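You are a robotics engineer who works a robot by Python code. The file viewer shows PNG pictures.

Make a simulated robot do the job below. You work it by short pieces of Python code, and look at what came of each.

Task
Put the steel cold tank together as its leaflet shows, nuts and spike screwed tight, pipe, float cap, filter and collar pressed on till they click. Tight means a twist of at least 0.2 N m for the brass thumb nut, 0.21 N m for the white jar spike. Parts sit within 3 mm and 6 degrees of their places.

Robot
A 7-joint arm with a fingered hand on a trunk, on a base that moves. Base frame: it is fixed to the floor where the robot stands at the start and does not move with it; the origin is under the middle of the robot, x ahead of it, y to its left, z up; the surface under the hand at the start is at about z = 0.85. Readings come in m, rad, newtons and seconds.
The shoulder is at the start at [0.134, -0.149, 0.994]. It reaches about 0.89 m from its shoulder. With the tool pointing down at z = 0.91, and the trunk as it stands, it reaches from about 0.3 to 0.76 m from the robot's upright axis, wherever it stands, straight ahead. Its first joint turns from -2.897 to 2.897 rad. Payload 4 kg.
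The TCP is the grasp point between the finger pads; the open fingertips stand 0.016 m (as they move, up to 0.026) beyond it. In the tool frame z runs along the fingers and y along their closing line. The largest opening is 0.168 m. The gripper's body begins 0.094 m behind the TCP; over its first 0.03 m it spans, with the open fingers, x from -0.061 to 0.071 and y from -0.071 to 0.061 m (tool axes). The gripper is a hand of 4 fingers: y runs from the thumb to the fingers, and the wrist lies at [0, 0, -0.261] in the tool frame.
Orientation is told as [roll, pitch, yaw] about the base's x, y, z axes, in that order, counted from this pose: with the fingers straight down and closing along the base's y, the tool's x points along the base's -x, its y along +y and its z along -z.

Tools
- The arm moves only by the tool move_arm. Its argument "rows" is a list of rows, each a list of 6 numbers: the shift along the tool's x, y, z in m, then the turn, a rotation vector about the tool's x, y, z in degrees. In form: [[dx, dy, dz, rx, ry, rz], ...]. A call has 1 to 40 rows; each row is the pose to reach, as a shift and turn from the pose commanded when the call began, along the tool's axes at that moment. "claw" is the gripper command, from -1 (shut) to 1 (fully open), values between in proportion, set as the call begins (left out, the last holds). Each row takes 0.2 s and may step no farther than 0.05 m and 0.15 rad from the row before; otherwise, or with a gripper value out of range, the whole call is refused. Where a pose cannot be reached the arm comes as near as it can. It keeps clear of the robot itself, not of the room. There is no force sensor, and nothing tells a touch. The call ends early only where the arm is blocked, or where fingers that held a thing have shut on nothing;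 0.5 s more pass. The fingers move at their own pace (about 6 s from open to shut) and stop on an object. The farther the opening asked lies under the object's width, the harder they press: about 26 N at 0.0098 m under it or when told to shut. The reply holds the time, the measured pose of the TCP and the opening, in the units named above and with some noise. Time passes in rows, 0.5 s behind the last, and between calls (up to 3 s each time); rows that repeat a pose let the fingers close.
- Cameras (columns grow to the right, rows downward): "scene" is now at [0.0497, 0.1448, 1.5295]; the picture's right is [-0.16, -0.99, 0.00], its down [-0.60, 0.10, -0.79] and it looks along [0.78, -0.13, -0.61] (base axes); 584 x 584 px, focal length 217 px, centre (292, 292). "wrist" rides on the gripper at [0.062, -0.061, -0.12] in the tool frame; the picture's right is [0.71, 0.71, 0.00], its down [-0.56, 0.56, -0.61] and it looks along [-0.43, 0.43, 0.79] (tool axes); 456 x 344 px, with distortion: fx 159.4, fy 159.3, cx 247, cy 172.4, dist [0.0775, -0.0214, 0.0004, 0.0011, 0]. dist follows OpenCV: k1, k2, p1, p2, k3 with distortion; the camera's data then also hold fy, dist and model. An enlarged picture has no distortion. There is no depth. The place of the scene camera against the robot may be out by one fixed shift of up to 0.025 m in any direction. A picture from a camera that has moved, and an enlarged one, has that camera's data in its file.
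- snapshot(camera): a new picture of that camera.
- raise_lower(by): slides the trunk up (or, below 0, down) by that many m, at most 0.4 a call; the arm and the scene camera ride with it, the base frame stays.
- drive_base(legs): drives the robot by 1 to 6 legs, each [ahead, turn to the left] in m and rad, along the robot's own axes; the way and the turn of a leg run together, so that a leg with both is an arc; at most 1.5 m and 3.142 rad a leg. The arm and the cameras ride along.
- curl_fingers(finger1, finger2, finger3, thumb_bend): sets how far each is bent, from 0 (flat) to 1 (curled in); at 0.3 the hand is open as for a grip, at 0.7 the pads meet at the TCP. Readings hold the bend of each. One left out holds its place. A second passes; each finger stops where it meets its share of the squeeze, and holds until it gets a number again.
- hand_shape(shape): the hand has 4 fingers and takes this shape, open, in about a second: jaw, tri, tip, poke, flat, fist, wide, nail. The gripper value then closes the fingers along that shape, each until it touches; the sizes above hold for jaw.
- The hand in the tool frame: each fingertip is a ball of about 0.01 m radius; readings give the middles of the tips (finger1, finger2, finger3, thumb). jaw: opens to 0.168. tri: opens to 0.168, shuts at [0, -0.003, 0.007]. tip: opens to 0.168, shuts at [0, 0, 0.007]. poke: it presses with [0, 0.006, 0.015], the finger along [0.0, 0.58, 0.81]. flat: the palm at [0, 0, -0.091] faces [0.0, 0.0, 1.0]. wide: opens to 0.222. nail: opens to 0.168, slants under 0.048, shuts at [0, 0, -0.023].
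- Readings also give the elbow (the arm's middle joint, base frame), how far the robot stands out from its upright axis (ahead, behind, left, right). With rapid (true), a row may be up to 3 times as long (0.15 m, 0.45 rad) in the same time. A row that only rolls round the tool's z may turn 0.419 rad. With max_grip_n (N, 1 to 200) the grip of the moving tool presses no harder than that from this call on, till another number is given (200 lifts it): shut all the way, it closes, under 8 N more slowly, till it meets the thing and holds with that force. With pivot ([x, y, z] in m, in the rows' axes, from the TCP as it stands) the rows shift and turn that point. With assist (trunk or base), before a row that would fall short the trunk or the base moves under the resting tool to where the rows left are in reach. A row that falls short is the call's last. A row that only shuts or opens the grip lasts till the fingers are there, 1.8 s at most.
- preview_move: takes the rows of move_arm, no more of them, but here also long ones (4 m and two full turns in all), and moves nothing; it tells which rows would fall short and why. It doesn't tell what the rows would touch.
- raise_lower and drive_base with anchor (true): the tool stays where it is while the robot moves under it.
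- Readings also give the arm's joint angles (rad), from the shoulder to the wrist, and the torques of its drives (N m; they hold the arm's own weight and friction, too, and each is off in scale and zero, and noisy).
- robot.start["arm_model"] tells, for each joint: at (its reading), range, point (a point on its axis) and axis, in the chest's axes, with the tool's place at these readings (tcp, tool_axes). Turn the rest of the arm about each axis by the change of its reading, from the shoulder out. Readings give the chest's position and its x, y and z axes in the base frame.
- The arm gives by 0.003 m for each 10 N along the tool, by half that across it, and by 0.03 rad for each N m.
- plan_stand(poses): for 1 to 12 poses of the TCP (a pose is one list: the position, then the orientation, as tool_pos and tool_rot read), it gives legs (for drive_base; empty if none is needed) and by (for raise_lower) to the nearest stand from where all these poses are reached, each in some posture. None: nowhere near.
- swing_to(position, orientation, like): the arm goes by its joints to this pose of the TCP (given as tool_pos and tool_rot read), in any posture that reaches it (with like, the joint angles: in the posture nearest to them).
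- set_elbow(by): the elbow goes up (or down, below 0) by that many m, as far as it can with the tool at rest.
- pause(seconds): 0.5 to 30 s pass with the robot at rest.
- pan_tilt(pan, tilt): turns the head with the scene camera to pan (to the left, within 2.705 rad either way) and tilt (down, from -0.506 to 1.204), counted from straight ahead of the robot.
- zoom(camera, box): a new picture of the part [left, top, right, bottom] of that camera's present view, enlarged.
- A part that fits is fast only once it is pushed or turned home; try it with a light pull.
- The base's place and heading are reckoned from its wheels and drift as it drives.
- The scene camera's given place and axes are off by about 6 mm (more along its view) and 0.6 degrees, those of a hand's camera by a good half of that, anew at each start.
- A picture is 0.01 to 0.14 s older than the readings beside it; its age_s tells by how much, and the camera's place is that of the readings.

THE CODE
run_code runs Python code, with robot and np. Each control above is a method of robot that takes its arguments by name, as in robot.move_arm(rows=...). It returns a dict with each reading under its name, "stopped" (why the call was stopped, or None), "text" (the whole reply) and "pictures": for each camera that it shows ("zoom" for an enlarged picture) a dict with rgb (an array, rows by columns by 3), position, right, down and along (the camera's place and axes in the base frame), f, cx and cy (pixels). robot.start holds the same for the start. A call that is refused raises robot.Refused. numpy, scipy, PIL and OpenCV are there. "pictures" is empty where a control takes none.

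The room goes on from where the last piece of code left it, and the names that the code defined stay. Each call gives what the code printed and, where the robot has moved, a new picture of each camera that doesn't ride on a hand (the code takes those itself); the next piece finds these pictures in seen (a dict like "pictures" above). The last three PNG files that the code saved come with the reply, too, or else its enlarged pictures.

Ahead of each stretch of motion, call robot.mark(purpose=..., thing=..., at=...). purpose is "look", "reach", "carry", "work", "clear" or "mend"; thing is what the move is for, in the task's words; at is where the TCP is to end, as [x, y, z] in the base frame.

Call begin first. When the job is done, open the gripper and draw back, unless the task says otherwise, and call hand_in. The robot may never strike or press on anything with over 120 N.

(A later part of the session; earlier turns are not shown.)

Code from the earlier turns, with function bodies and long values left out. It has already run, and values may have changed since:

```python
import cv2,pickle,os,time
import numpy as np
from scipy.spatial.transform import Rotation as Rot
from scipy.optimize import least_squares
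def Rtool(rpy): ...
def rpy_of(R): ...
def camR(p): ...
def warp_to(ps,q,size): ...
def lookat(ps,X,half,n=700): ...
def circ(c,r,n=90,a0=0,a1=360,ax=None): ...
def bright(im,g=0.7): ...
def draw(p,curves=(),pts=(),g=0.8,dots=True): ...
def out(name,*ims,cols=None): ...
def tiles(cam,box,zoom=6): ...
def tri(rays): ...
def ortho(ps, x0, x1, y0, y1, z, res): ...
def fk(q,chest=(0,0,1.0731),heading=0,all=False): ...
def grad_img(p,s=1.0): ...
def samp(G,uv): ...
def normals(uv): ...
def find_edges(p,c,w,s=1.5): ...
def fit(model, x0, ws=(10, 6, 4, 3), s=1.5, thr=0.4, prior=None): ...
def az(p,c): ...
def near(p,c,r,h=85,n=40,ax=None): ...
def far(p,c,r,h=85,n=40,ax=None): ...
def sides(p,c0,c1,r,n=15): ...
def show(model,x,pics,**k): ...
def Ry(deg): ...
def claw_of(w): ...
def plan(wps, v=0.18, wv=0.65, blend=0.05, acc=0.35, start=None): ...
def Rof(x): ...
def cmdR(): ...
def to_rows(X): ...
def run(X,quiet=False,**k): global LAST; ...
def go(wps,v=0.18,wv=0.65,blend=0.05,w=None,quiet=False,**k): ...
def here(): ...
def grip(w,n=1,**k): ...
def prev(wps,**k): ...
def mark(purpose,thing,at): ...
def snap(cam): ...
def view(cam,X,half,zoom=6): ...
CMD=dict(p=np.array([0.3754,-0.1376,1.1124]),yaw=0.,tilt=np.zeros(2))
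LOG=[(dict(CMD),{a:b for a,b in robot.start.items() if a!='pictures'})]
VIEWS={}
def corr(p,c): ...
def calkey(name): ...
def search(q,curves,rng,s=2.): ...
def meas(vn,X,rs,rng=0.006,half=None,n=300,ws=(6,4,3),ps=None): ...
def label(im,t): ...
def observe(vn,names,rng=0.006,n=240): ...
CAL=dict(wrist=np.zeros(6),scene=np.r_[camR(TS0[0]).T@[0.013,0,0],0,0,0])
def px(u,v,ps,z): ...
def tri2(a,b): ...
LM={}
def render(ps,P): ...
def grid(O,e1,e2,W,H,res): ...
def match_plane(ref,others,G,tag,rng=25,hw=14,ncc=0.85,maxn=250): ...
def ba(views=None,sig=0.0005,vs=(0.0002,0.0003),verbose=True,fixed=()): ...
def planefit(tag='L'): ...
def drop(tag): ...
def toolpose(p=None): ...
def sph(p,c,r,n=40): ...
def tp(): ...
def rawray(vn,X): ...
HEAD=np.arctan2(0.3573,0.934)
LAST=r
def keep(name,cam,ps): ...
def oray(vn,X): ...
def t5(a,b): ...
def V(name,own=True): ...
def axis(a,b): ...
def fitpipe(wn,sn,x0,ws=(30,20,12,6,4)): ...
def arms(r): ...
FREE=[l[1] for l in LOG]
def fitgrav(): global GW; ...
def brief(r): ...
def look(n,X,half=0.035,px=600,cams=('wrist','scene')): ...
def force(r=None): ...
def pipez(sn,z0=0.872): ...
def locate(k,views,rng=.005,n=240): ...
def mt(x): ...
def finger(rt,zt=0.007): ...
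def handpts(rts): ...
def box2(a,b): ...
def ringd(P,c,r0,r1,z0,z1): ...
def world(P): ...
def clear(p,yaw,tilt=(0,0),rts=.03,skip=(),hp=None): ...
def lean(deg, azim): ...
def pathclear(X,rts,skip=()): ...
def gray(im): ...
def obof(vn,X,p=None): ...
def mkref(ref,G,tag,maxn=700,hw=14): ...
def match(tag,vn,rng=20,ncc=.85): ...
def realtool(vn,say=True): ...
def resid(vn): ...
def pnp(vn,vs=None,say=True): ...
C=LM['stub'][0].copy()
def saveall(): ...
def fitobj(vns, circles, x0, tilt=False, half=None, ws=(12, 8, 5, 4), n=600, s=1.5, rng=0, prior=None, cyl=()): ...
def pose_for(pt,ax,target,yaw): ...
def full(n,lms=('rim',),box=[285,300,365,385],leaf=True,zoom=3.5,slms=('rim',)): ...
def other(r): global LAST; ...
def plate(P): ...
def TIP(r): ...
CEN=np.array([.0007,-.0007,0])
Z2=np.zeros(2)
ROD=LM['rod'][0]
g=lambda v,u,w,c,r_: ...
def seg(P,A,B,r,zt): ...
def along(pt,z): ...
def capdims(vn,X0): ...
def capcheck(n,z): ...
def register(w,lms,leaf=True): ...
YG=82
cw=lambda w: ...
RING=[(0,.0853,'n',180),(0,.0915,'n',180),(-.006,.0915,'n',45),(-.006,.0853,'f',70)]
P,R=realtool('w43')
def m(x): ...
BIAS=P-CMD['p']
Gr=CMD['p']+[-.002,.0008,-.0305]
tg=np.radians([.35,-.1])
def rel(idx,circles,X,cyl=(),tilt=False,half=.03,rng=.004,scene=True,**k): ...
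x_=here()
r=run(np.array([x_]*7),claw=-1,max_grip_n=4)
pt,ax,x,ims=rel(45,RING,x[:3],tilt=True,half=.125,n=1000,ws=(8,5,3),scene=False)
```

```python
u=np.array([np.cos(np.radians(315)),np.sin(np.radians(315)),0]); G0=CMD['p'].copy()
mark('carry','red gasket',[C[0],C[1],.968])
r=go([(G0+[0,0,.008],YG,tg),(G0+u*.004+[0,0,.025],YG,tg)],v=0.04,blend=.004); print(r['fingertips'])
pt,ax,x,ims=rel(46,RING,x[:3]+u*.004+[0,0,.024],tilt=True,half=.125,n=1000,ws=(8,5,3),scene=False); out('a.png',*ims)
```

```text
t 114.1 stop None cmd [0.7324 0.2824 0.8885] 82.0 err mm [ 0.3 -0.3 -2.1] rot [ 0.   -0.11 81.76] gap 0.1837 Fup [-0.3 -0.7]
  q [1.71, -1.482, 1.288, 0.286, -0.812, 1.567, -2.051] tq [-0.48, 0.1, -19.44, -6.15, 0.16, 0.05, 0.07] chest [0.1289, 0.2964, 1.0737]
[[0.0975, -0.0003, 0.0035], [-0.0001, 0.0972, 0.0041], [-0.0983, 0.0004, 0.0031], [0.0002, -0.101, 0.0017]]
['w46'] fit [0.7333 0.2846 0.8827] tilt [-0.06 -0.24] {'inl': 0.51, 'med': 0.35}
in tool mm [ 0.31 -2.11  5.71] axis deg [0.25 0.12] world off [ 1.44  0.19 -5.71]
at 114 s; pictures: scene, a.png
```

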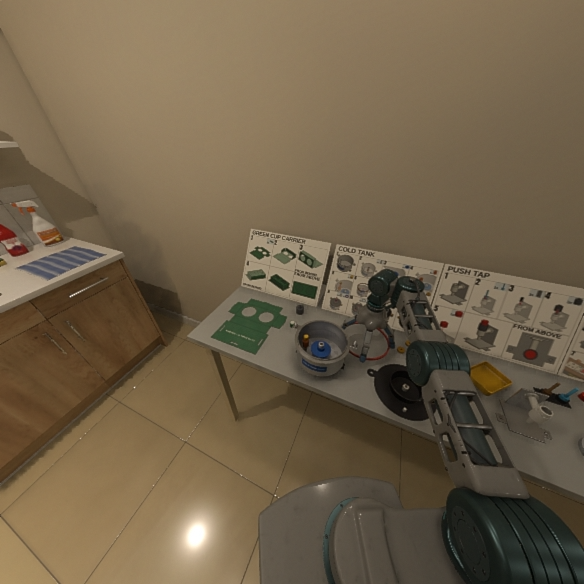

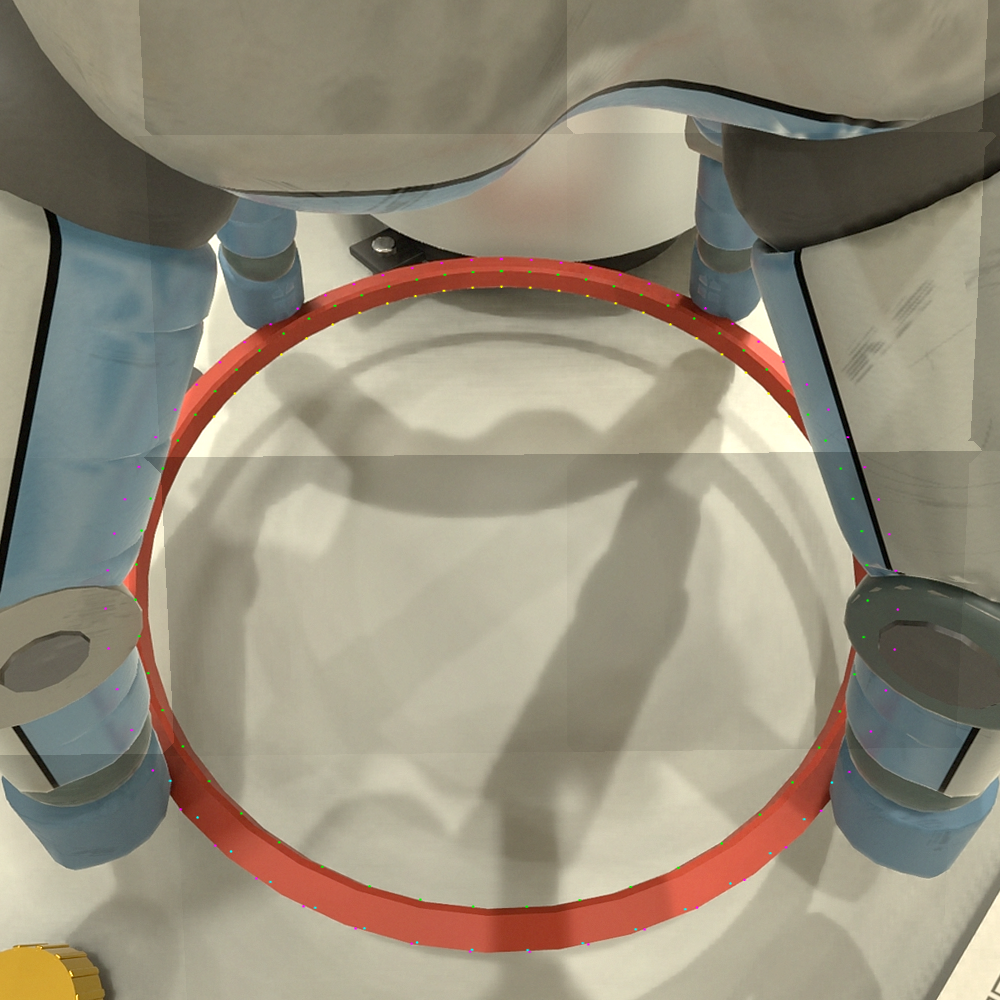

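```python
BIAS=np.array([-.001,.0025,-.0015]); YP=42
T,tl=pose_for(pt,ax,[C[0],C[1],0.9619+.006+.005],YP); T=T-BIAS; tl=tl+np.radians([.3,.1]); print(T,np.degrees(tl))
wps=[(G0+u*.018+[0,0,.075],YG,tg),([*(G0+u*.018)[:2],1.03],YG,tg),([*T[:2],1.025],YP,tl),(T,YP,tl)]
X=plan(wps,v=.11,blend=.035,acc=.25); print(len(X),pathclear(X,[(.099,.003)]*4))
print(min(min(d.min() for d in world(circ(x_[:3]+BIAS-[0,0,dz],.0915)).values()) for a,b in zip(X[:-4],X[1:-3]) for x_ in np.linspace(a,b,6) for dz in(.006,.012)))
r=run(X); FREE.append(LOG[-1][1]); print(r['fingertips'])
LM['ycap']=(ROD+[0,-.0002,.0054],[.0059]); LM['disc']=(np.array([C[0],C[1],.9208-.013]),[.0357])
ims=full(47,lms=('rim','pipe','ycap'),slms=('pipe','ycap'))
x,i2=fitobj(['w47','s47'],RING,[C[0],C[1],.973],tilt=True,n=1000,ws=(10,6,4,3),rng=.003); print('off',x[:3]-LM['rim'][0])
x1,_=fitobj(['w47'],RING,x,tilt=True,n=1000,ws=(4,3)); print('off',x1[:3]-LM['rim'][0])
out('a.png',*[cv2.resize(a,(800,800),interpolation=cv2.INTER_AREA) for a in i2])
```

```text
[0.6331 0.4439 0.9801] [0.2229 0.3669]
19 (8.9, 'wall', 'dist3', [0.633, 0.444, 0.98])
0.013475883247196327
t 118.3 stop None cmd [0.6331 0.4439 0.9801] 42.0 err mm [-1.3 -2.2 -2.1] rot [ 0.34  0.11 42.11] gap 0.1822 Fup [-1.   0.9]
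  q [1.772, -1.96, 0.899, 0.689, -0.304, 1.559, -1.449] tq [-0.12, 0.17, -18.48, -6.17, -0.02, 0.01, 0.14] chest [0.1273, 0.2961, 1.0726]
[[0.0987, 0.0004, 0.0038], [0.0004, 0.0966, 0.005], [-0.0983, 0.0004, 0.0031], [0.0002, -0.101, 0.0017]]
leaflet 14
w47 resid mm {'rim': 0.81, 'pipe': 0.16, 'ycap': 0.03}
w47 real [0.6319 0.4443 0.9782] real-cmd [-1.21  0.4  -1.87] real-read [0.13 2.58 0.24] rot err deg [-0.27 -0.02  0.13]
s47 resid mm {'pipe': 0.29, 'ycap': 0.38}
['w47', 's47'] fit [0.6331 0.4422 0.9726] tilt [0.16 0.28] {'inl': 0.42, 'med': 0.62}
off [-0.0003 -0.0024  0.011 ]
['w47'] fit [0.6331 0.4422 0.9724] tilt [0.18 0.15] {'inl': 0.5, 'med': 0.35}
off [-0.0004 -0.0024  0.0108]
at 118 s; pictures: scene, a.png
```

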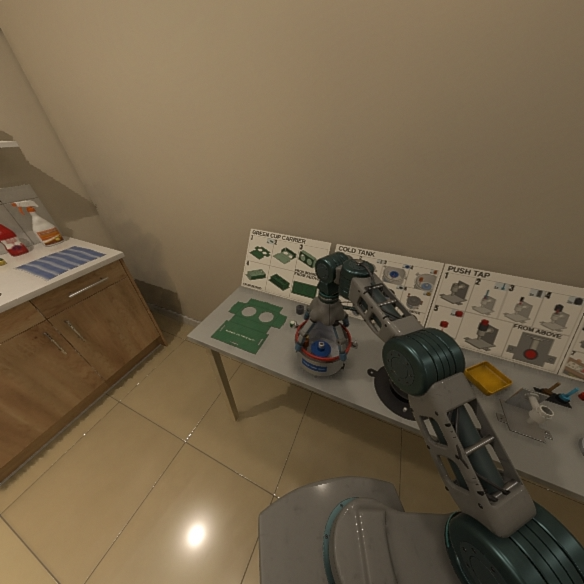

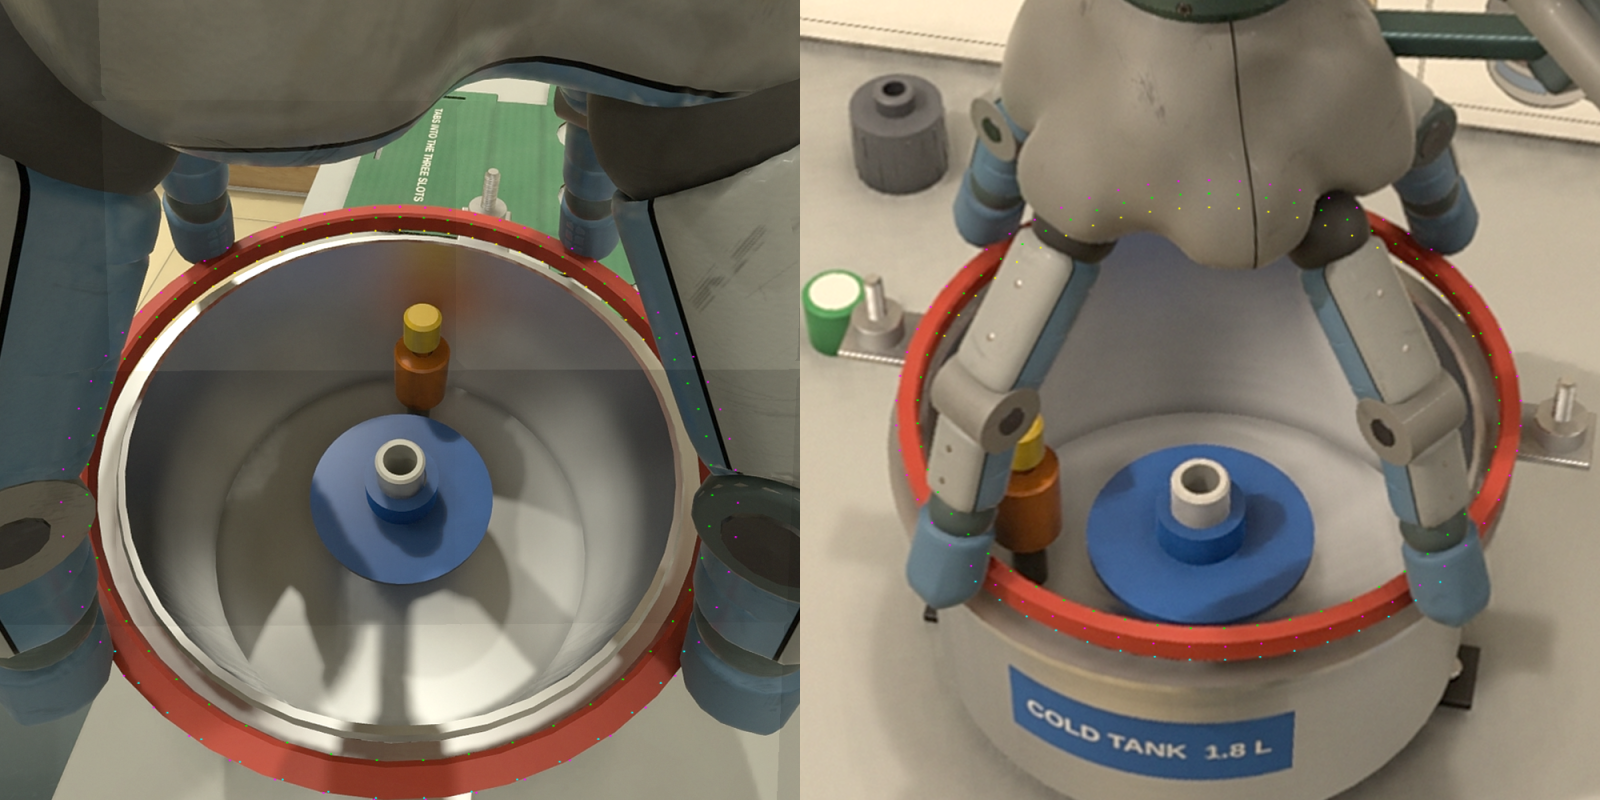

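```python
T=T+[.0002,.0018,0]
r=go([(T-[0,0,.0035],YP,tl)],v=0.015)
ims=full(48,lms=('pipe','ycap','disc'),slms=('pipe','disc'))
x,i2=fitobj(['w48','s48'],RING,[C[0],C[1],.969],tilt=True,n=1000,ws=(10,6,4,3),rng=.003); print('off',x[:3]-LM['rim'][0])
out('a.png',*[cv2.resize(a,(800,800),interpolation=cv2.INTER_AREA) for a in i2])
```

```text
t 119.1 stop None cmd [0.6333 0.4457 0.9766] 42.0 err mm [ 0.2 -1.3 -0.5] rot [ 0.34  0.11 42.11] gap 0.1822 Fup [ 0.9 -0.6]
  q [1.77, -1.962, 0.909, 0.677, -0.302, 1.559, -1.445] tq [0.4, -0.45, -17.57, -6.6, -0.01, 0.07, 0.09] chest [0.1271, 0.296, 1.0726]
leaflet 14
w48 resid mm {'pipe': 0.05, 'ycap': 0.16, 'disc': 0.43}
w48 real [0.6322 0.447  0.9758] real-cmd [-1.18  1.3  -0.78] real-read [-1.34  2.58 -0.26] rot err deg [-0.26 -0.02  0.09]
s48 resid mm {'pipe': 0.05, 'disc': 0.05}
['w48', 's48'] fit [0.6332 0.4449 0.9701] tilt [0.1  0.26] {'inl': 0.43, 'med': 0.55}
off [-0.0002  0.0004  0.0085]
at 119 s; pictures: scene, a.png
```

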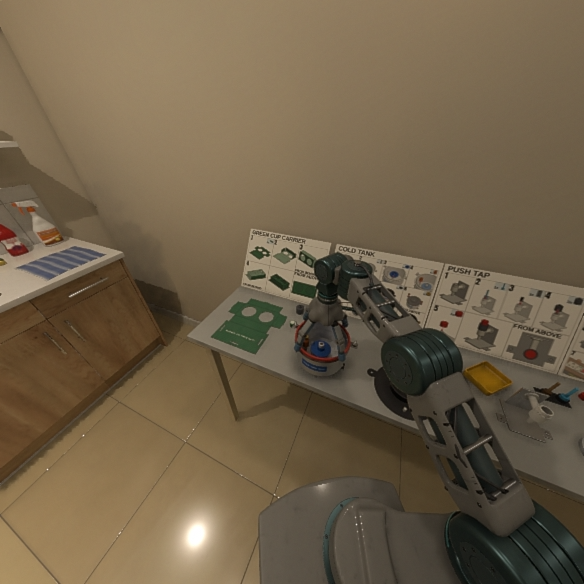

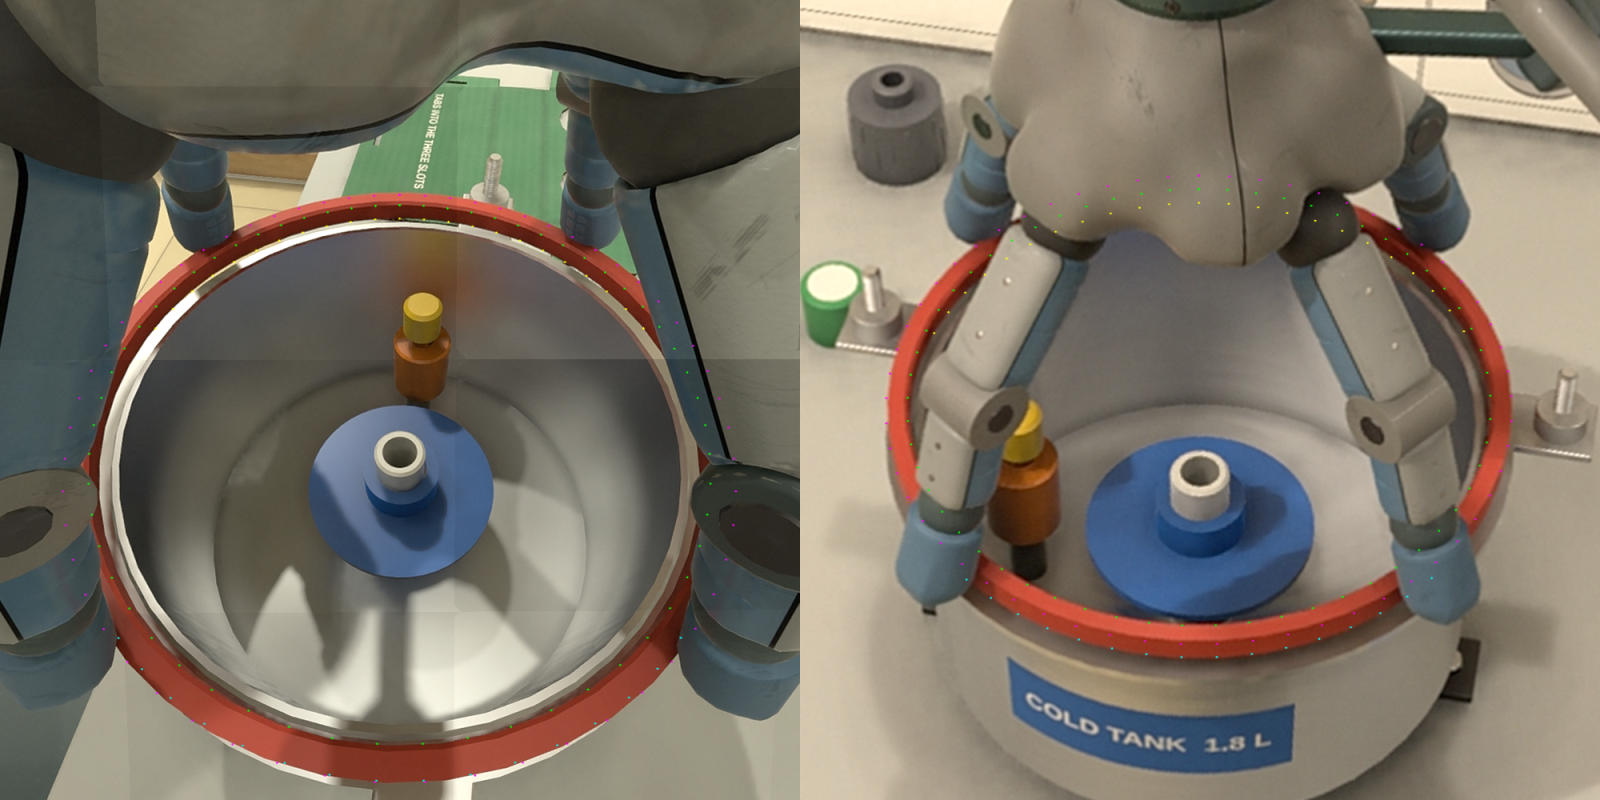

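```python
r=go([(CMD['p']+[0,-.0003,-.0088],YP,tl)],v=0.02); print(r['fingertips'])
ims=full(49,lms=('pipe','ycap','disc'),slms=('pipe','disc'))
x,i2=fitobj(['w49','s49'],RING[:3],[C[0],C[1],.9617],tilt=True,n=1000,ws=(10,6,4,3)); print('off',x[:3]-LM['rim'][0])
out('a.png',*[cv2.resize(a,(800,800),interpolation=cv2.INTER_AREA) for a in i2])
# lid dimensions
Lc0=LM['cup'][0]; qs=[lookat(V(v),Lc0-[0,0,.02],0.125,1300) for v in('s1','w0','w11','s19')[:3]]
def m(x):
    X,Y,zt,ri,ro,zp,rp,zf,zb=x; L=[]
    for q in qs: L+=[(q,circ([X,Y,zt],ri,80)),(q,circ([X,Y,zt],ro,80)),(q,near(q,[X,Y,zp],ro,70)),(q,far(q,[X,Y,zf],ri,60)),(q,circ([X,Y,zp],rp,120)),(q,near(q,[X,Y,zb],rp,50))]
    return L
xl,i=fit(m,[*Lc0,.0484,.0526,.8556,.094,.8556,.852],ws=(8,5,4),thr=.25); print(xl,i)
out('b.png',draw(qs[0],[c for q,c in m(xl) if q is qs[0]],g=.5)[200:1150])
```

```text
t 120.1 stop None cmd [0.6333 0.4454 0.9678] 42.0 err mm [ 0.2  0.1 -0.6] rot [ 0.4   0.06 42.06] gap 0.1822 Fup [3.5 4.4]
  q [1.801, -1.99, 0.948, 0.639, -0.307, 1.557, -1.445] tq [0.3, -0.41, -16.45, -5.18, 0.0, 0.06, 0.14] chest [0.1269, 0.2959, 1.0727]
[[0.0987, 0.0004, 0.0038], [0.0004, 0.0966, 0.005], [-0.0983, 0.0004, 0.0031], [0.0002, -0.101, 0.0017]]
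leaflet 14
w49 resid mm {'pipe': 0.03, 'ycap': 0.29, 'disc': 0.47}
w49 real [0.6325 0.4473 0.968 ] real-cmd [-0.83  1.93  0.2 ] real-read [-0.99  1.81  0.81] rot err deg [-0.14 -0.17  0.13]
s49 resid mm {'pipe': 0.07, 'disc': 0.07}
['w49', 's49'] fit [0.6339 0.4453 0.9616] tilt [1.3  0.95] {'inl': 0.38, 'med': 0.68}
off [0.0005 0.0007 0.    ]
[0.5677 0.1643 0.8855 0.0484 0.0526 0.8556 0.0941 0.8557 0.8525] {'inl': 0.54, 'med': 0.52}
at 120 s; pictures: scene, a.png, b.png
```

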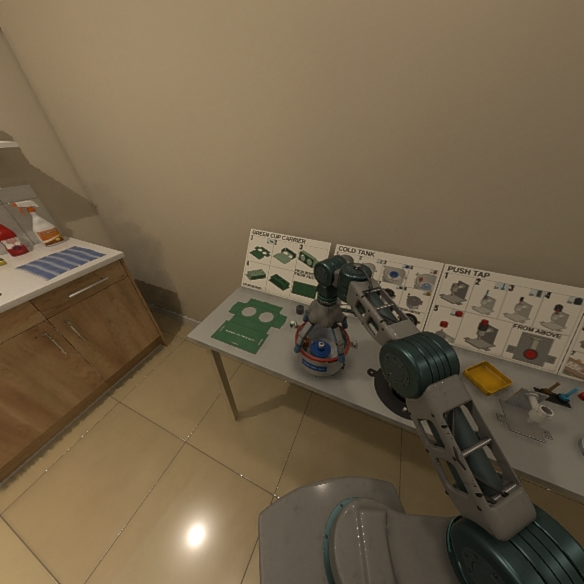

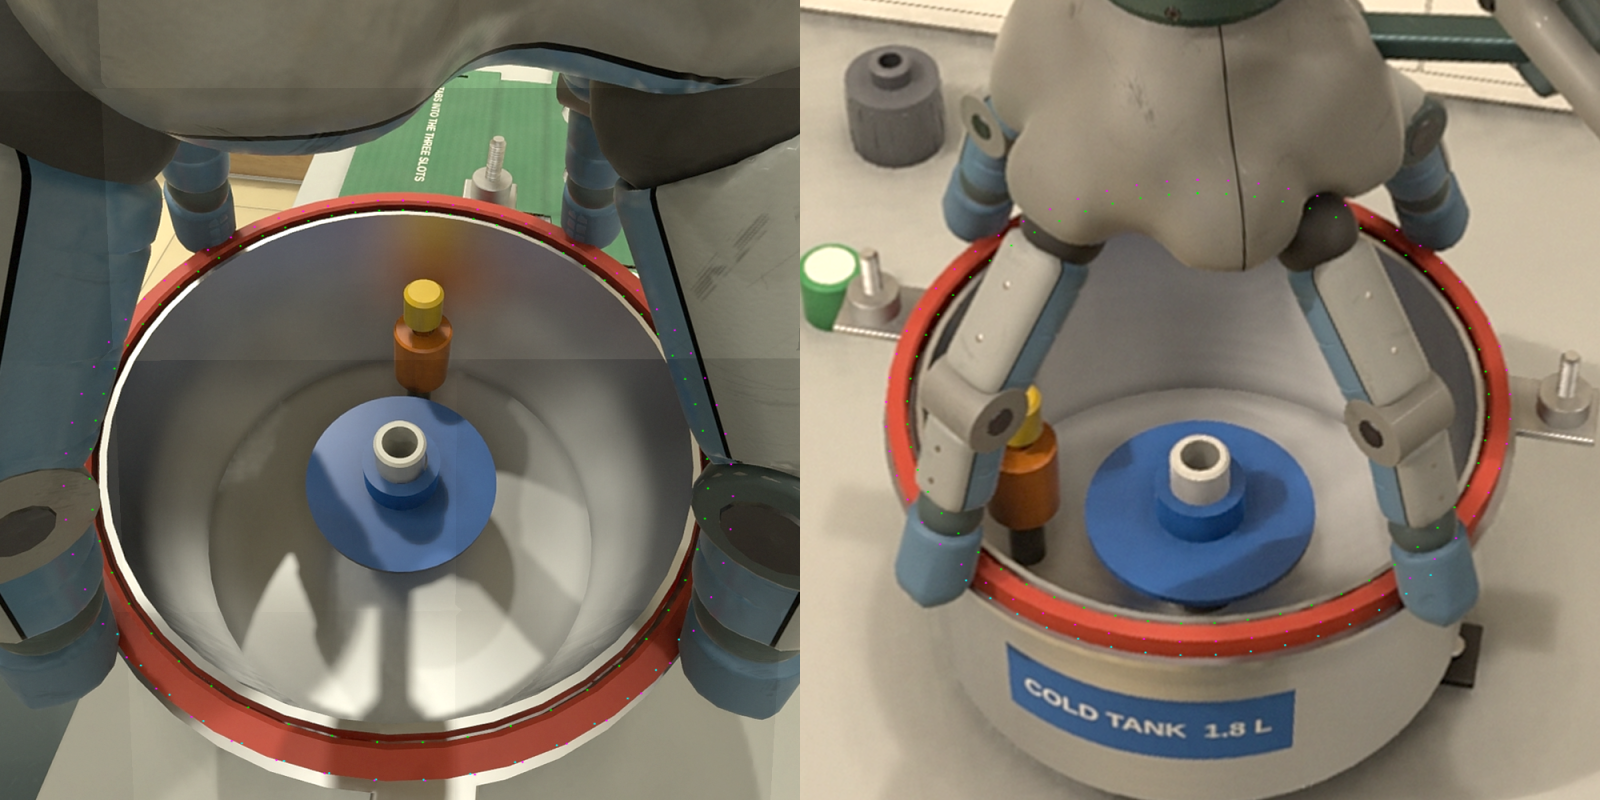

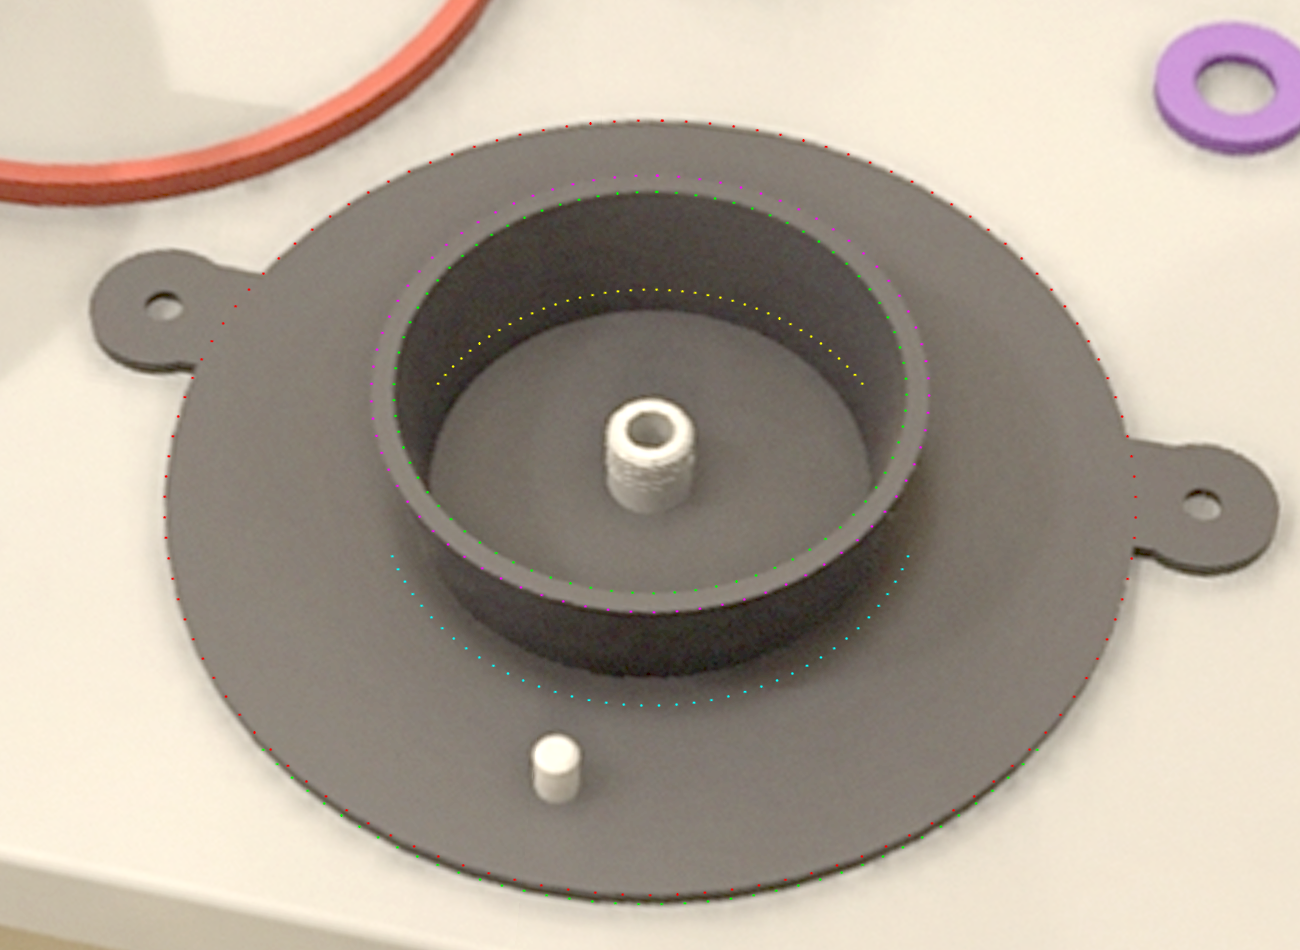

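```python
mark('clear','red gasket',CMD['p']+[0,0,.05])
r=run(np.array([here()]),claw=cw(0.20),max_grip_n=200); print(r['fingertips'])
YL=55; BIAS=np.array([-.0015,.0035,-.001])
Gl=np.array([Lc0[0],Lc0[1],0.8795])-BIAS
r=go([(CMD['p']+[0,0,.035],YP,Z2)],v=0.09)
mark('reach','black lid',Gl)
r=go([(CMD['p']+[-.012,-.05,.025],YP+2,Z2),([*Gl[:2],1.025],YL,Z2),(Gl+[0,0,.035],YL,Z2)],v=0.15,blend=.06,claw=cw(0.128)); FREE.append(LOG[-1][1]); print(r['fingertips'])
LM['cup']=(LM['cup'][0],[.0526,.0484]); LM['lidstub']=(LM['lidstub'][0],[.0046])
ims=full(50,lms=('cup','lidstub'),slms=('pipe','disc'),box=[285,300,455,425])
x,i2=fitobj(['s50'],RING[:3],[C[0],C[1],.9617],tilt=True,n=1000,ws=(6,4,3),prior=[1e-3,1,1,1,1]); print('off',x[:3]-LM['rim'][0])
out('a.png',i2[0][100:900],ims[0])
LID=[(0,.0484,'n',180),(0,.0526,'n',180),(-.0299,.0941,'n',180),(-.0136,.0046,'n',180)]
x,_=fitobj(['w50'],LID,Lc0,n=1000,ws=(6,4,3)); P,R=realtool('w50'); print(x-P-R@CEN)
```

```text
t 121.1 stop None cmd [0.6333 0.4454 0.9678] 42.0 err mm [-0.3 -0.6 -2.7] rot [ 0.23  0.17 42.11] gap 0.2004 Fup [ 0.7 -0.7]
  q [1.803, -1.991, 0.953, 0.635, -0.307, 1.559, -1.445] tq [0.05, -0.06, -17.91, -6.64, 0.11, 0.06, 0.12] chest [0.1271, 0.296, 1.0726]
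[[0.1086, -0.0004, -0.0035], [-0.0003, 0.109, -0.0029], [-0.1089, 0.0001, -0.0028], [0.0003, -0.1094, -0.005]]
t 122.4 stop None cmd [0.6333 0.4454 1.0028] 42.0 err mm [-0.2 -0.3 -1.4] rot [-0.23 -0.11 42.06] gap 0.2005 Fup [1.4 0.3]
  q [1.707, -1.911, 0.834, 0.726, -0.293, 1.581, -1.443] tq [-0.21, 0.07, -16.78, -6.32, 0.12, 0.03, 0.09] chest [0.1272, 0.296, 1.0726]
t 125.9 stop stopped in row 13: the arm was blocked (arm near the robot's body); the commanded pose is now the measured one cmd [0.5692 0.1608 0.9155] 55.0 err mm [ 7.1 11.3 87.4] rot [-0.06 -0.06 54.37] gap 0.1285 Fup [-0.1 -1.9]
  q [2.293, -1.785, 0.82, 0.749, -1.367, 1.571, -1.299] tq [-0.38, 0.12, -16.45, -5.58, 0.14, 0.06, 0.11] chest [0.1278, 0.2961, 1.0751]
time: 125.9
tool_pos: [0.5763, 0.1721, 1.0029]
tool_rot: [-0.001, -0.001, 0.949]
finger_gap: 0.1285
shape: wide
bend: [0.4, 0.39, 0.4, 0.4]
fingertips: [[0.0732, 0.0003, 0.0068], [-0.0001, 0.0742, 0.0068], [-0.0733, -0.0004, 0.0073], [-0.0002, -0.0737, 0.0072]]
joint angles: [2.293, -1.785, 0.82, 0.749, -1.367, 1.571, -1.299]
joint torques: [-0.38, 0.12, -16.45, -5.58, 0.14, 0.06, 0.11]
elbow: [0.3378, 0.1308, 1.227]
out of reach, approached as far as the arm can: row 12 (row 12: the arm would meet the robot's body; short by 0.018 m and 0.0 rad)
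joints allow a turn about the tool's z of: [0.0, -1.745]
trunk travel left (down, up): [-0.559, 0.031]
robot x, y, heading: [0.1282, 0.2967, 0.37]
stands out: [0.459, 0.257, 0.267, 0.39]
chest position: [0.1278, 0.2961, 1.0751]
chest axes: [[0.934, 0.3573, 0.0001], [-0.3573, 0.934, 0.0005], [0.0001, -0.0005, 1.0]]
head pan, tilt: [-0.164, 0.653]
stopped in row 13: the arm was blocked (arm near the robot's body); the commanded pose is now the measured one
Traceback (most recent call last):
  File "code95", line 8, in <module>
    r=go([(CMD['p']+[-.012,-.05,.025],YP+2,Z2),([*Gl[:2],1.025],YL,Z2),(Gl+[0,0,.035],YL,Z2)],v=0.15,blend=.06,claw=cw(0.128)); FREE.append(LOG[-1][1]); print(r['fingertips'])
RuntimeError: stopped
at 126 s; pictures: scene
```

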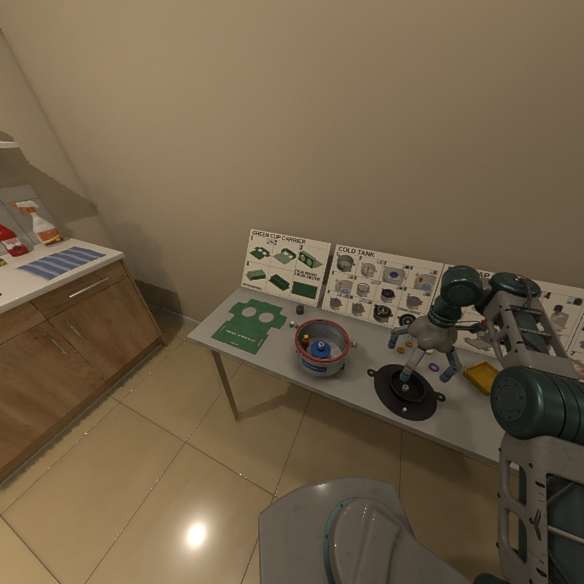

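```python
def sync(r):
    CMD['p']=np.array(r['tool_pos']); R=Rtool(r['tool_rot']); CMD['yaw']+=(np.degrees(r['tool_rot'][2])-CMD['yaw']+180)%360-180
    CMD['tilt']=Rot.from_matrix(R@Ry(CMD['yaw']).T).as_rotvec()[:2]
sync(LAST)
mark('reach','black lid',Gl)
r=other(robot.set_elbow(by=0.11)); print(r['text'])
prev([([*Gl[:2],0.97],YL,Z2),(Gl,YL,Z2)])
```

```text
t 126.3 stop None cmd [0.5763 0.1721 1.0029] 54.4 err mm [-0.9 -0.1  0.1] rot [-0.06 -0.06 54.37] gap 0.1285 Fup [-0.6 -2. ]
  q [2.293, -1.785, 0.819, 0.749, -1.367, 1.571, -1.299] tq [-0.06, -0.1, -16.66, -5.59, 0.11, 0.03, 0.11] chest [0.1277, 0.2965, 1.0751]
  tips [[0.0732, 0.0003, 0.0068], [-0.0001, 0.0742, 0.0068], [-0.0733, -0.0004, 0.0073], [-0.0002, -0.0737, 0.0072]] [0.4, 0.39, 0.4, 0.4]
time: 126.3
tool_pos: [0.5754, 0.172, 1.003]
tool_rot: [-0.001, -0.001, 0.949]
finger_gap: 0.1285
shape: wide
bend: [0.4, 0.39, 0.4, 0.4]
fingertips: [[0.0732, 0.0003, 0.0068], [-0.0001, 0.0742, 0.0068], [-0.0733, -0.0004, 0.0073], [-0.0002, -0.0737, 0.0072]]
joint angles: [2.293, -1.785, 0.819, 0.749, -1.367, 1.571, -1.299]
joint torques: [-0.06, -0.1, -16.66, -5.59, 0.11, 0.03, 0.11]
elbow: [0.3378, 0.1308, 1.227]
out of reach, approached as far as the arm can: row 1
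trunk travel left (down, up): [-0.559, 0.031]
robot x, y, heading: [0.1282, 0.2967, 0.37]
stands out: [0.459, 0.257, 0.267, 0.39]
chest position: [0.1277, 0.2965, 1.0751]
chest axes: [[0.934, 0.3572, 0.0], [-0.3572, 0.934, 0.0001], [0.0, -0.0001, 1.0]]
head pan, tilt: [-0.164, 0.653]
would fall short: row 2, 3, 4, 5, 6, 7 (row 2: the arm would meet the robot's body; short by 0.014 m and 0.0 rad; another posture of the arm reaches the last pose; with assist the robot looks for a place from which the rows are in reach)
fingertips at the last pose, as now bent (base frame): [[0.527, 0.101, 0.874], [0.508, 0.203, 0.874], [0.61, 0.221, 0.874], [0.628, 0.119, 0.874]]
at 126 s; pictures: scene
```

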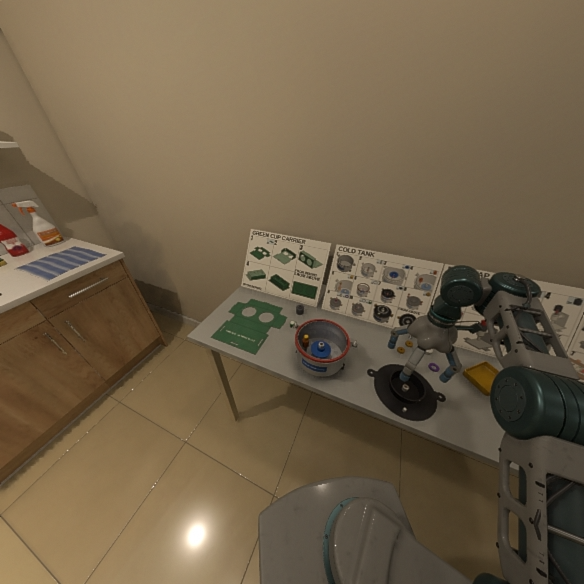

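```python
CH=np.array([0.1277,0.2962,1.0731])
def ik(p,yaw,q0,q2=-0.8,tilt=Z2):
    Rt=Rof(np.r_[p,np.radians(yaw),tilt])
    def f(q):
        P,R=fk(q,CH,HEAD); return np.r_[P-p,Rot.from_matrix(R@Rt.T).as_rotvec(),.01*(q[1]-q2),.01*q[4]]
    return least_squares(f,q0).x
tgt=np.array([*Gl[:2],0.975])
ql=ik(tgt,YL,[1.2,-.8,0,2,0,1.1,-2.5],q2=-0.9); print(ql)
q0=np.array(LAST['joint angles'])
for t in np.linspace(0,1,9):
    P,R=fk(q0+(ql-q0)*t,CH,HEAD); print(P,np.round(np.degrees(rpy_of(R)),1))
```

```text
[ 1.334  -0.9    -0.0538  2.1078 -0.      1.0877 -2.5995]
[0.5751 0.1716 1.0018] [-0.1 -0.1 54.6]
[0.5816 0.1827 1.0105] [ 3.3 -1.9 54.5]
[0.5887 0.1914 1.0163] [ 5.6 -3.7 54.1]
[0.5951 0.1967 1.0184] [ 6.8 -5.1 53.7]
[0.5995 0.1981 1.0164] [ 6.9 -6.  53.4]
[0.6003 0.1952 1.0105] [ 6.1 -6.1 53.2]
[0.5963 0.1878 1.001 ] [ 4.5 -5.3 53.4]
[0.5862 0.1762 0.9887] [ 2.3 -3.3 54. ]
[0.5692 0.1608 0.975 ] [-0.  0. 55.]
at 126 s; pictures: none, as the robot has not moved
```

```python
mark('reach','black lid',Gl)
r=robot.swing_to(position=tgt.tolist(),orientation=[0,0,float(np.radians(YL))],like=ql.tolist())
CMD.update(p=tgt.copy(),yaw=float(YL),tilt=Z2.copy()); other(r)
assert not r['stopped'] and np.linalg.norm(r['tool_pos']-tgt)<.006
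_run=run
def run(X,quiet=False,**k):
    if np.abs(X-here()).max()>0.02:
        idx=np.unique(np.linspace(0,len(X)-1,min(40,len(X))).round().astype(int)); txt=robot.preview_move(rows=to_rows(X[idx]))['text']
        if 'every row is in reach' not in txt: raise RuntimeError('not moved: '+txt)
    return _run(X,quiet,**k)
r=go([(Gl+[0,0,.033],YL,Z2)],v=0.08); FREE.append(LOG[-1][1]); print(r['fingertips'])
LM['cup']=(LM['cup'][0],[.0526,.0484]); LM['lidstub']=(LM['lidstub'][0],[.0046])
ims=full(50,lms=('cup','lidstub'),slms=('pipe','disc'),box=[285,300,455,425])
x,i2=fitobj(['s50'],RING[:3],[C[0],C[1],.9617],tilt=True,n=1000,ws=(6,4,3),prior=[1e-3,1,1,1,1]); print('off',x[:3]-LM['rim'][0])
out('a.png',i2[0][100:900],ims[0])
LID=[(0,.0484,'n',180),(0,.0526,'n',180),(-.0299,.0941,'n',180),(-.0136,.0046,'n',180)]
x,_=fitobj(['w50'],LID,Lc0,n=1000,ws=(6,4,3)); P,R=realtool('w50'); print(x-P-R@CEN)
```

```text
t 128.8 stop None cmd [0.5692 0.1608 0.975 ] 55.0 err mm [ 0.6 -0.8 -0.7] rot [ 0.11 -0.17 54.89] gap 0.1285 Fup [-0.6 -0.2]
  q [1.323, -0.876, -0.059, 2.119, -0.007, 1.08, -2.606] tq [-0.16, 0.17, -7.75, -6.18, 0.15, 0.07, 0.07] chest [0.1278, 0.2965, 1.0746]
  tips [[0.0732, 0.0003, 0.0068], [-0.0001, 0.0742, 0.0068], [-0.0733, -0.0004, 0.0073], [-0.0002, -0.0737, 0.0072]] [0.4, 0.39, 0.4, 0.4]
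t 130.1 stop None cmd [0.5692 0.1608 0.9135] 55.0 err mm [-0.9  1.1 -0.4] rot [ 0.06 -0.06 55.06] gap 0.1285 Fup [1.1 0.6]
  q [1.319, -0.881, 0.052, 2.232, -0.002, 0.857, -2.602] tq [0.53, -0.11, -8.18, -5.3, 0.16, -0.09, 0.06] chest [0.1277, 0.2965, 1.0746]
[[0.0732, 0.0003, 0.0068], [-0.0001, 0.0742, 0.0068], [-0.0733, -0.0004, 0.0073], [-0.0002, -0.0737, 0.0072]]
leaflet 10
w50 resid mm {'cup': 0.07, 'lidstub': 0.05}
w50 real [0.5674 0.1671 0.9131] real-cmd [-1.85  6.26 -0.43] real-read [-0.9   5.18 -0.03] rot err deg [0.01 0.02 0.05]
s50 resid mm {'pipe': 0.09, 'disc': 0.08}
['s50'] fit [0.6343 0.4451 0.9618] tilt [-0.06 -0.05] {'inl': 0.6, 'med': 0.53}
off [0.0009 0.0005 0.0002]
['w50'] fit [0.5678 0.1645 0.8852] tilt [] {'inl': 0.77, 'med': 0.41}
w50 real [0.5674 0.1671 0.9131] real-cmd [-1.85  6.26 -0.43] real-read [-0.9   5.18 -0.03] rot err deg [0.01 0.02 0.05]
[ 0.0002 -0.0016 -0.0279]
at 130 s; pictures: scene, a.png
```

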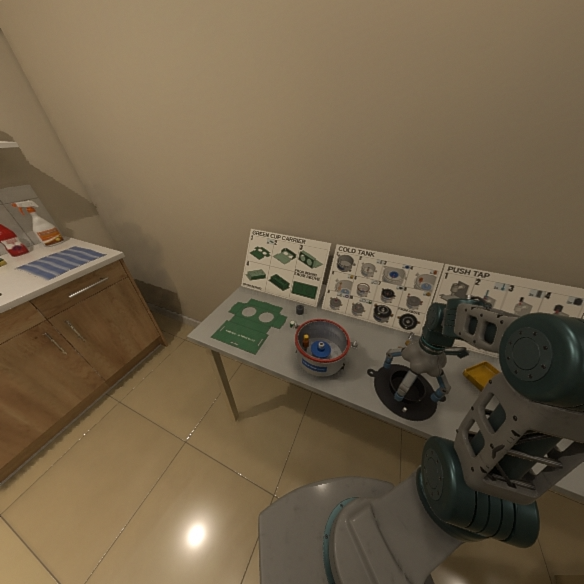

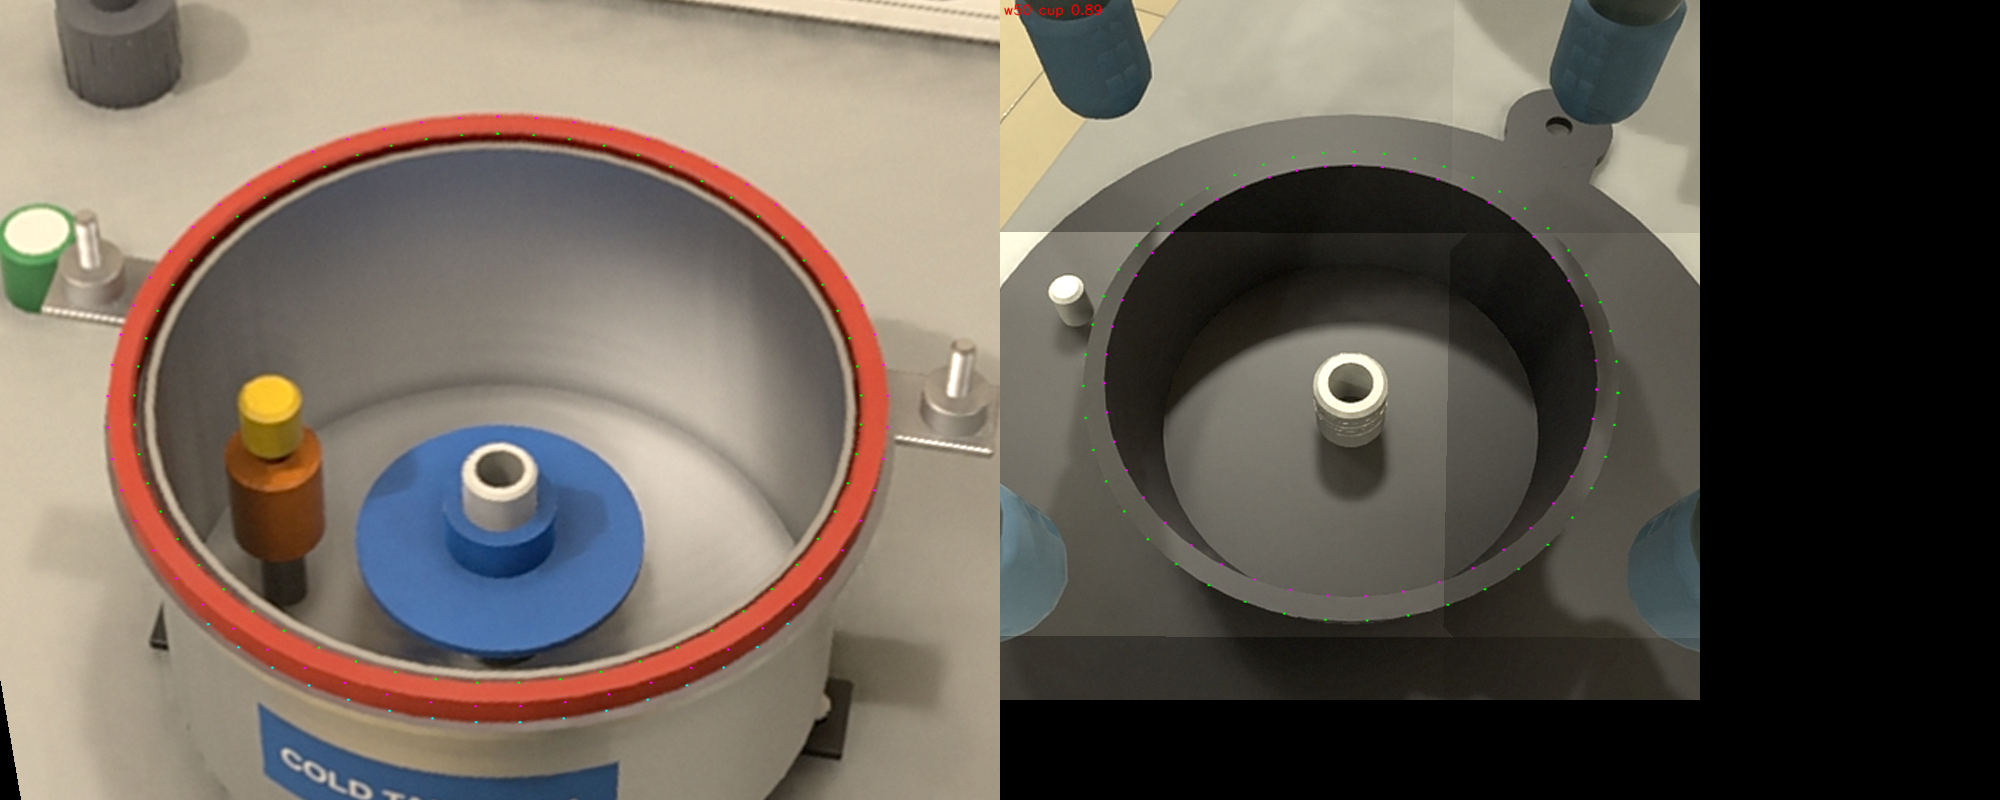

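```python
BIAS=P-CMD['p']; Gl=CMD['p']+[.0001,-.0013,-.032]
mark('reach','black lid',Gl)
r=go([(Gl,YL,Z2)],v=0.04,claw=cw(0.113))
r=run(np.array([here()]),claw=-1,max_grip_n=15); print(r['fingertips'])
pt,ax,x,ims=rel(51,LID,Lc0,tilt=True,half=.125,n=900,ws=(8,5,3),scene=False); out('a.png',*ims)
```

```text
t 131.5 stop None cmd [0.5693 0.1595 0.8815] 55.0 err mm [ 2.2  0.4 -0.5] rot [-0.06 -0.06 55.06] gap 0.1134 Fup [0.5 0.5]
  q [1.316, -0.873, 0.138, 2.264, -0.002, 0.74, -2.609] tq [0.27, -0.37, -9.06, -4.87, 0.18, -0.09, 0.16] chest [0.1277, 0.2966, 1.0746]
t 133.0 stop None cmd [0.5693 0.1595 0.8815] 55.0 err mm [ 2.2  0.1 -1. ] rot [ 0.11 -0.11 55.  ] gap 0.0964 Fup [ 0.4 -1.3]
  q [1.318, -0.873, 0.14, 2.262, -0.002, 0.74, -2.609] tq [-0.17, 0.01, -9.13, -5.26, 0.2, -0.05, 0.11] chest [0.1278, 0.2965, 1.0746]
[[0.0585, 0.0001, 0.0072], [0.0006, 0.059, 0.0069], [-0.058, -0.0001, 0.0069], [0.0001, -0.0568, 0.006]]
['w51'] fit [0.5663 0.1652 0.8852] tilt [-0.03 -0.12] {'inl': 0.81, 'med': 0.36}
in tool mm [ 1.14  0.63 -4.13] axis deg [ 0.12 -0.04] world off [-1.34  0.4   4.13]
at 133 s; pictures: scene, a.png
```

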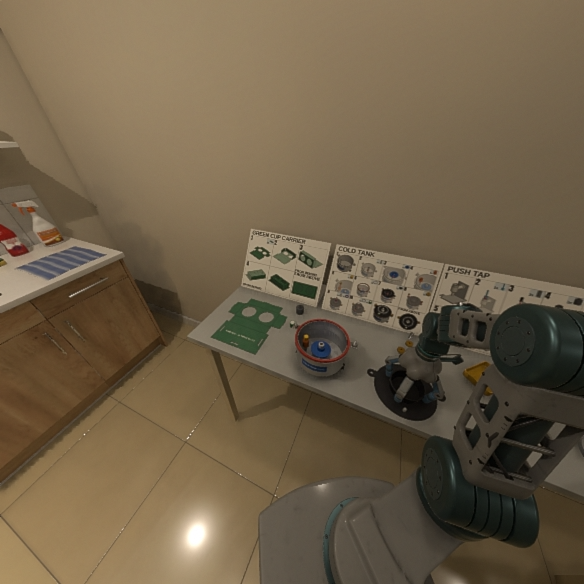

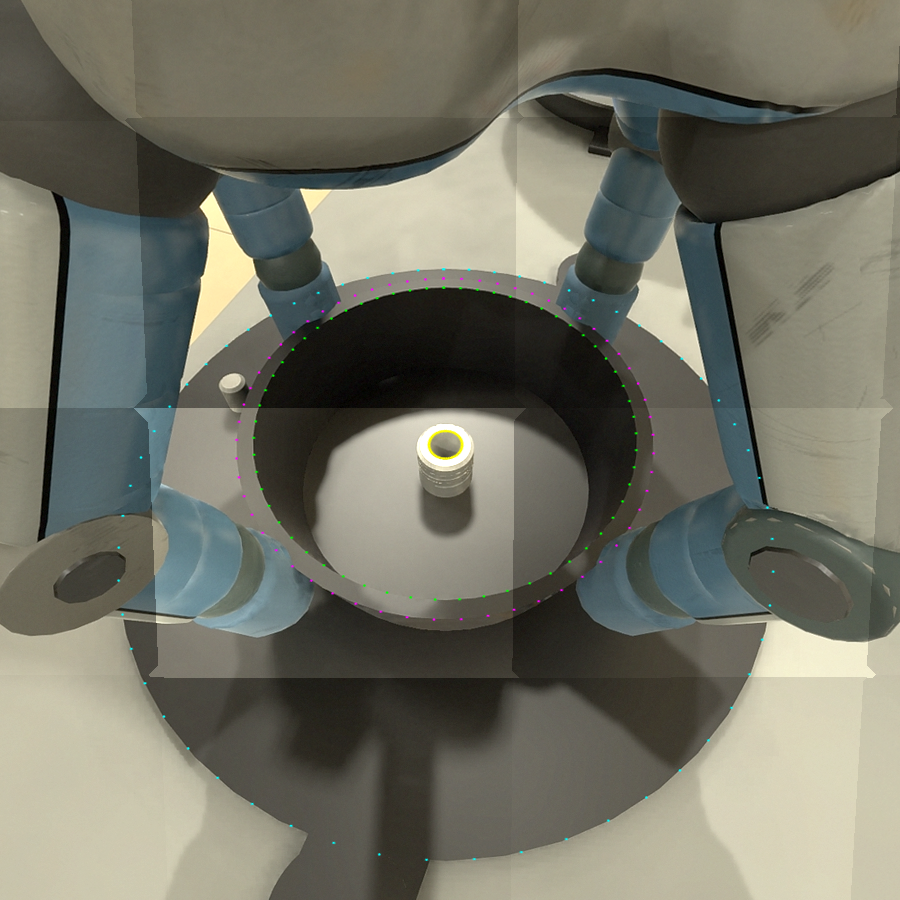

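```python
BIAS=np.array([-.0012,.0022,-.0007])
T,tl=pose_for(pt,ax,[C[0],C[1],0.991+.033],YL); T=T-BIAS; tl=tl+np.radians([.15,0]); print(T,np.degrees(tl))
mark('carry','black lid',T-[0,0,.028])
r=go([([*CMD['p'][:2],1.05],YL,Z2),([*T[:2],1.05],YL,tl),(T,YL,tl)],v=0.14,blend=.045); print(r['fingertips'])
keep('w52','wrist',tiles('wrist',[0,0,456,344],3.5)); keep('s52','scene',tiles('scene',[240,235,420,390])); CAL[('view','s52')]=CAL[('view','s6')]
print(match('L','s52')); pnp('s52')
register('w52',[])
x,i2=fitobj(['w52','s52'],LID,[C[0],C[1],1.024],tilt=True,n=1000,half=.135,ws=(10,6,4,3),rng=.003); print('off',x[:3]-LM['rim'][0])
out('a.png',*[cv2.resize(a,(900,900),interpolation=cv2.INTER_AREA) for a in i2])
```

```text
[0.6357 0.443  1.0206] [0.0237 0.034 ]
t 137.3 stop None cmd [0.6357 0.443  1.0206] 55.0 err mm [ 0.8 -0.6 -1.4] rot [ 0.    0.   55.12] gap 0.0963 Fup [-2.5 -1.1]
  q [0.703, -0.885, 0.098, 1.775, -0.002, 1.269, -1.983] tq [0.37, -0.08, -10.69, -6.76, -0.01, -0.03, 0.15] chest [0.1278, 0.2965, 1.0746]
[[0.0585, 0.0001, 0.0072], [0.0006, 0.059, 0.0069], [-0.058, -0.0001, 0.0069], [0.0001, -0.0568, 0.006]]
54
s52 resid mm {}
leaflet 17
w52 resid mm {}
w52 real [0.635  0.4444 1.02  ] real-cmd [-0.71  1.46 -0.6 ] real-read [-1.55  2.02  0.77] rot err deg [-0.04  0.    0.09]
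['w52', 's52'] fit [0.6337 0.4439 1.0238] tilt [-0.07 -0.15] {'inl': 0.67, 'med': 0.4}
off [ 0.0003 -0.0006  0.0622]
at 137 s; pictures: scene, a.png
```

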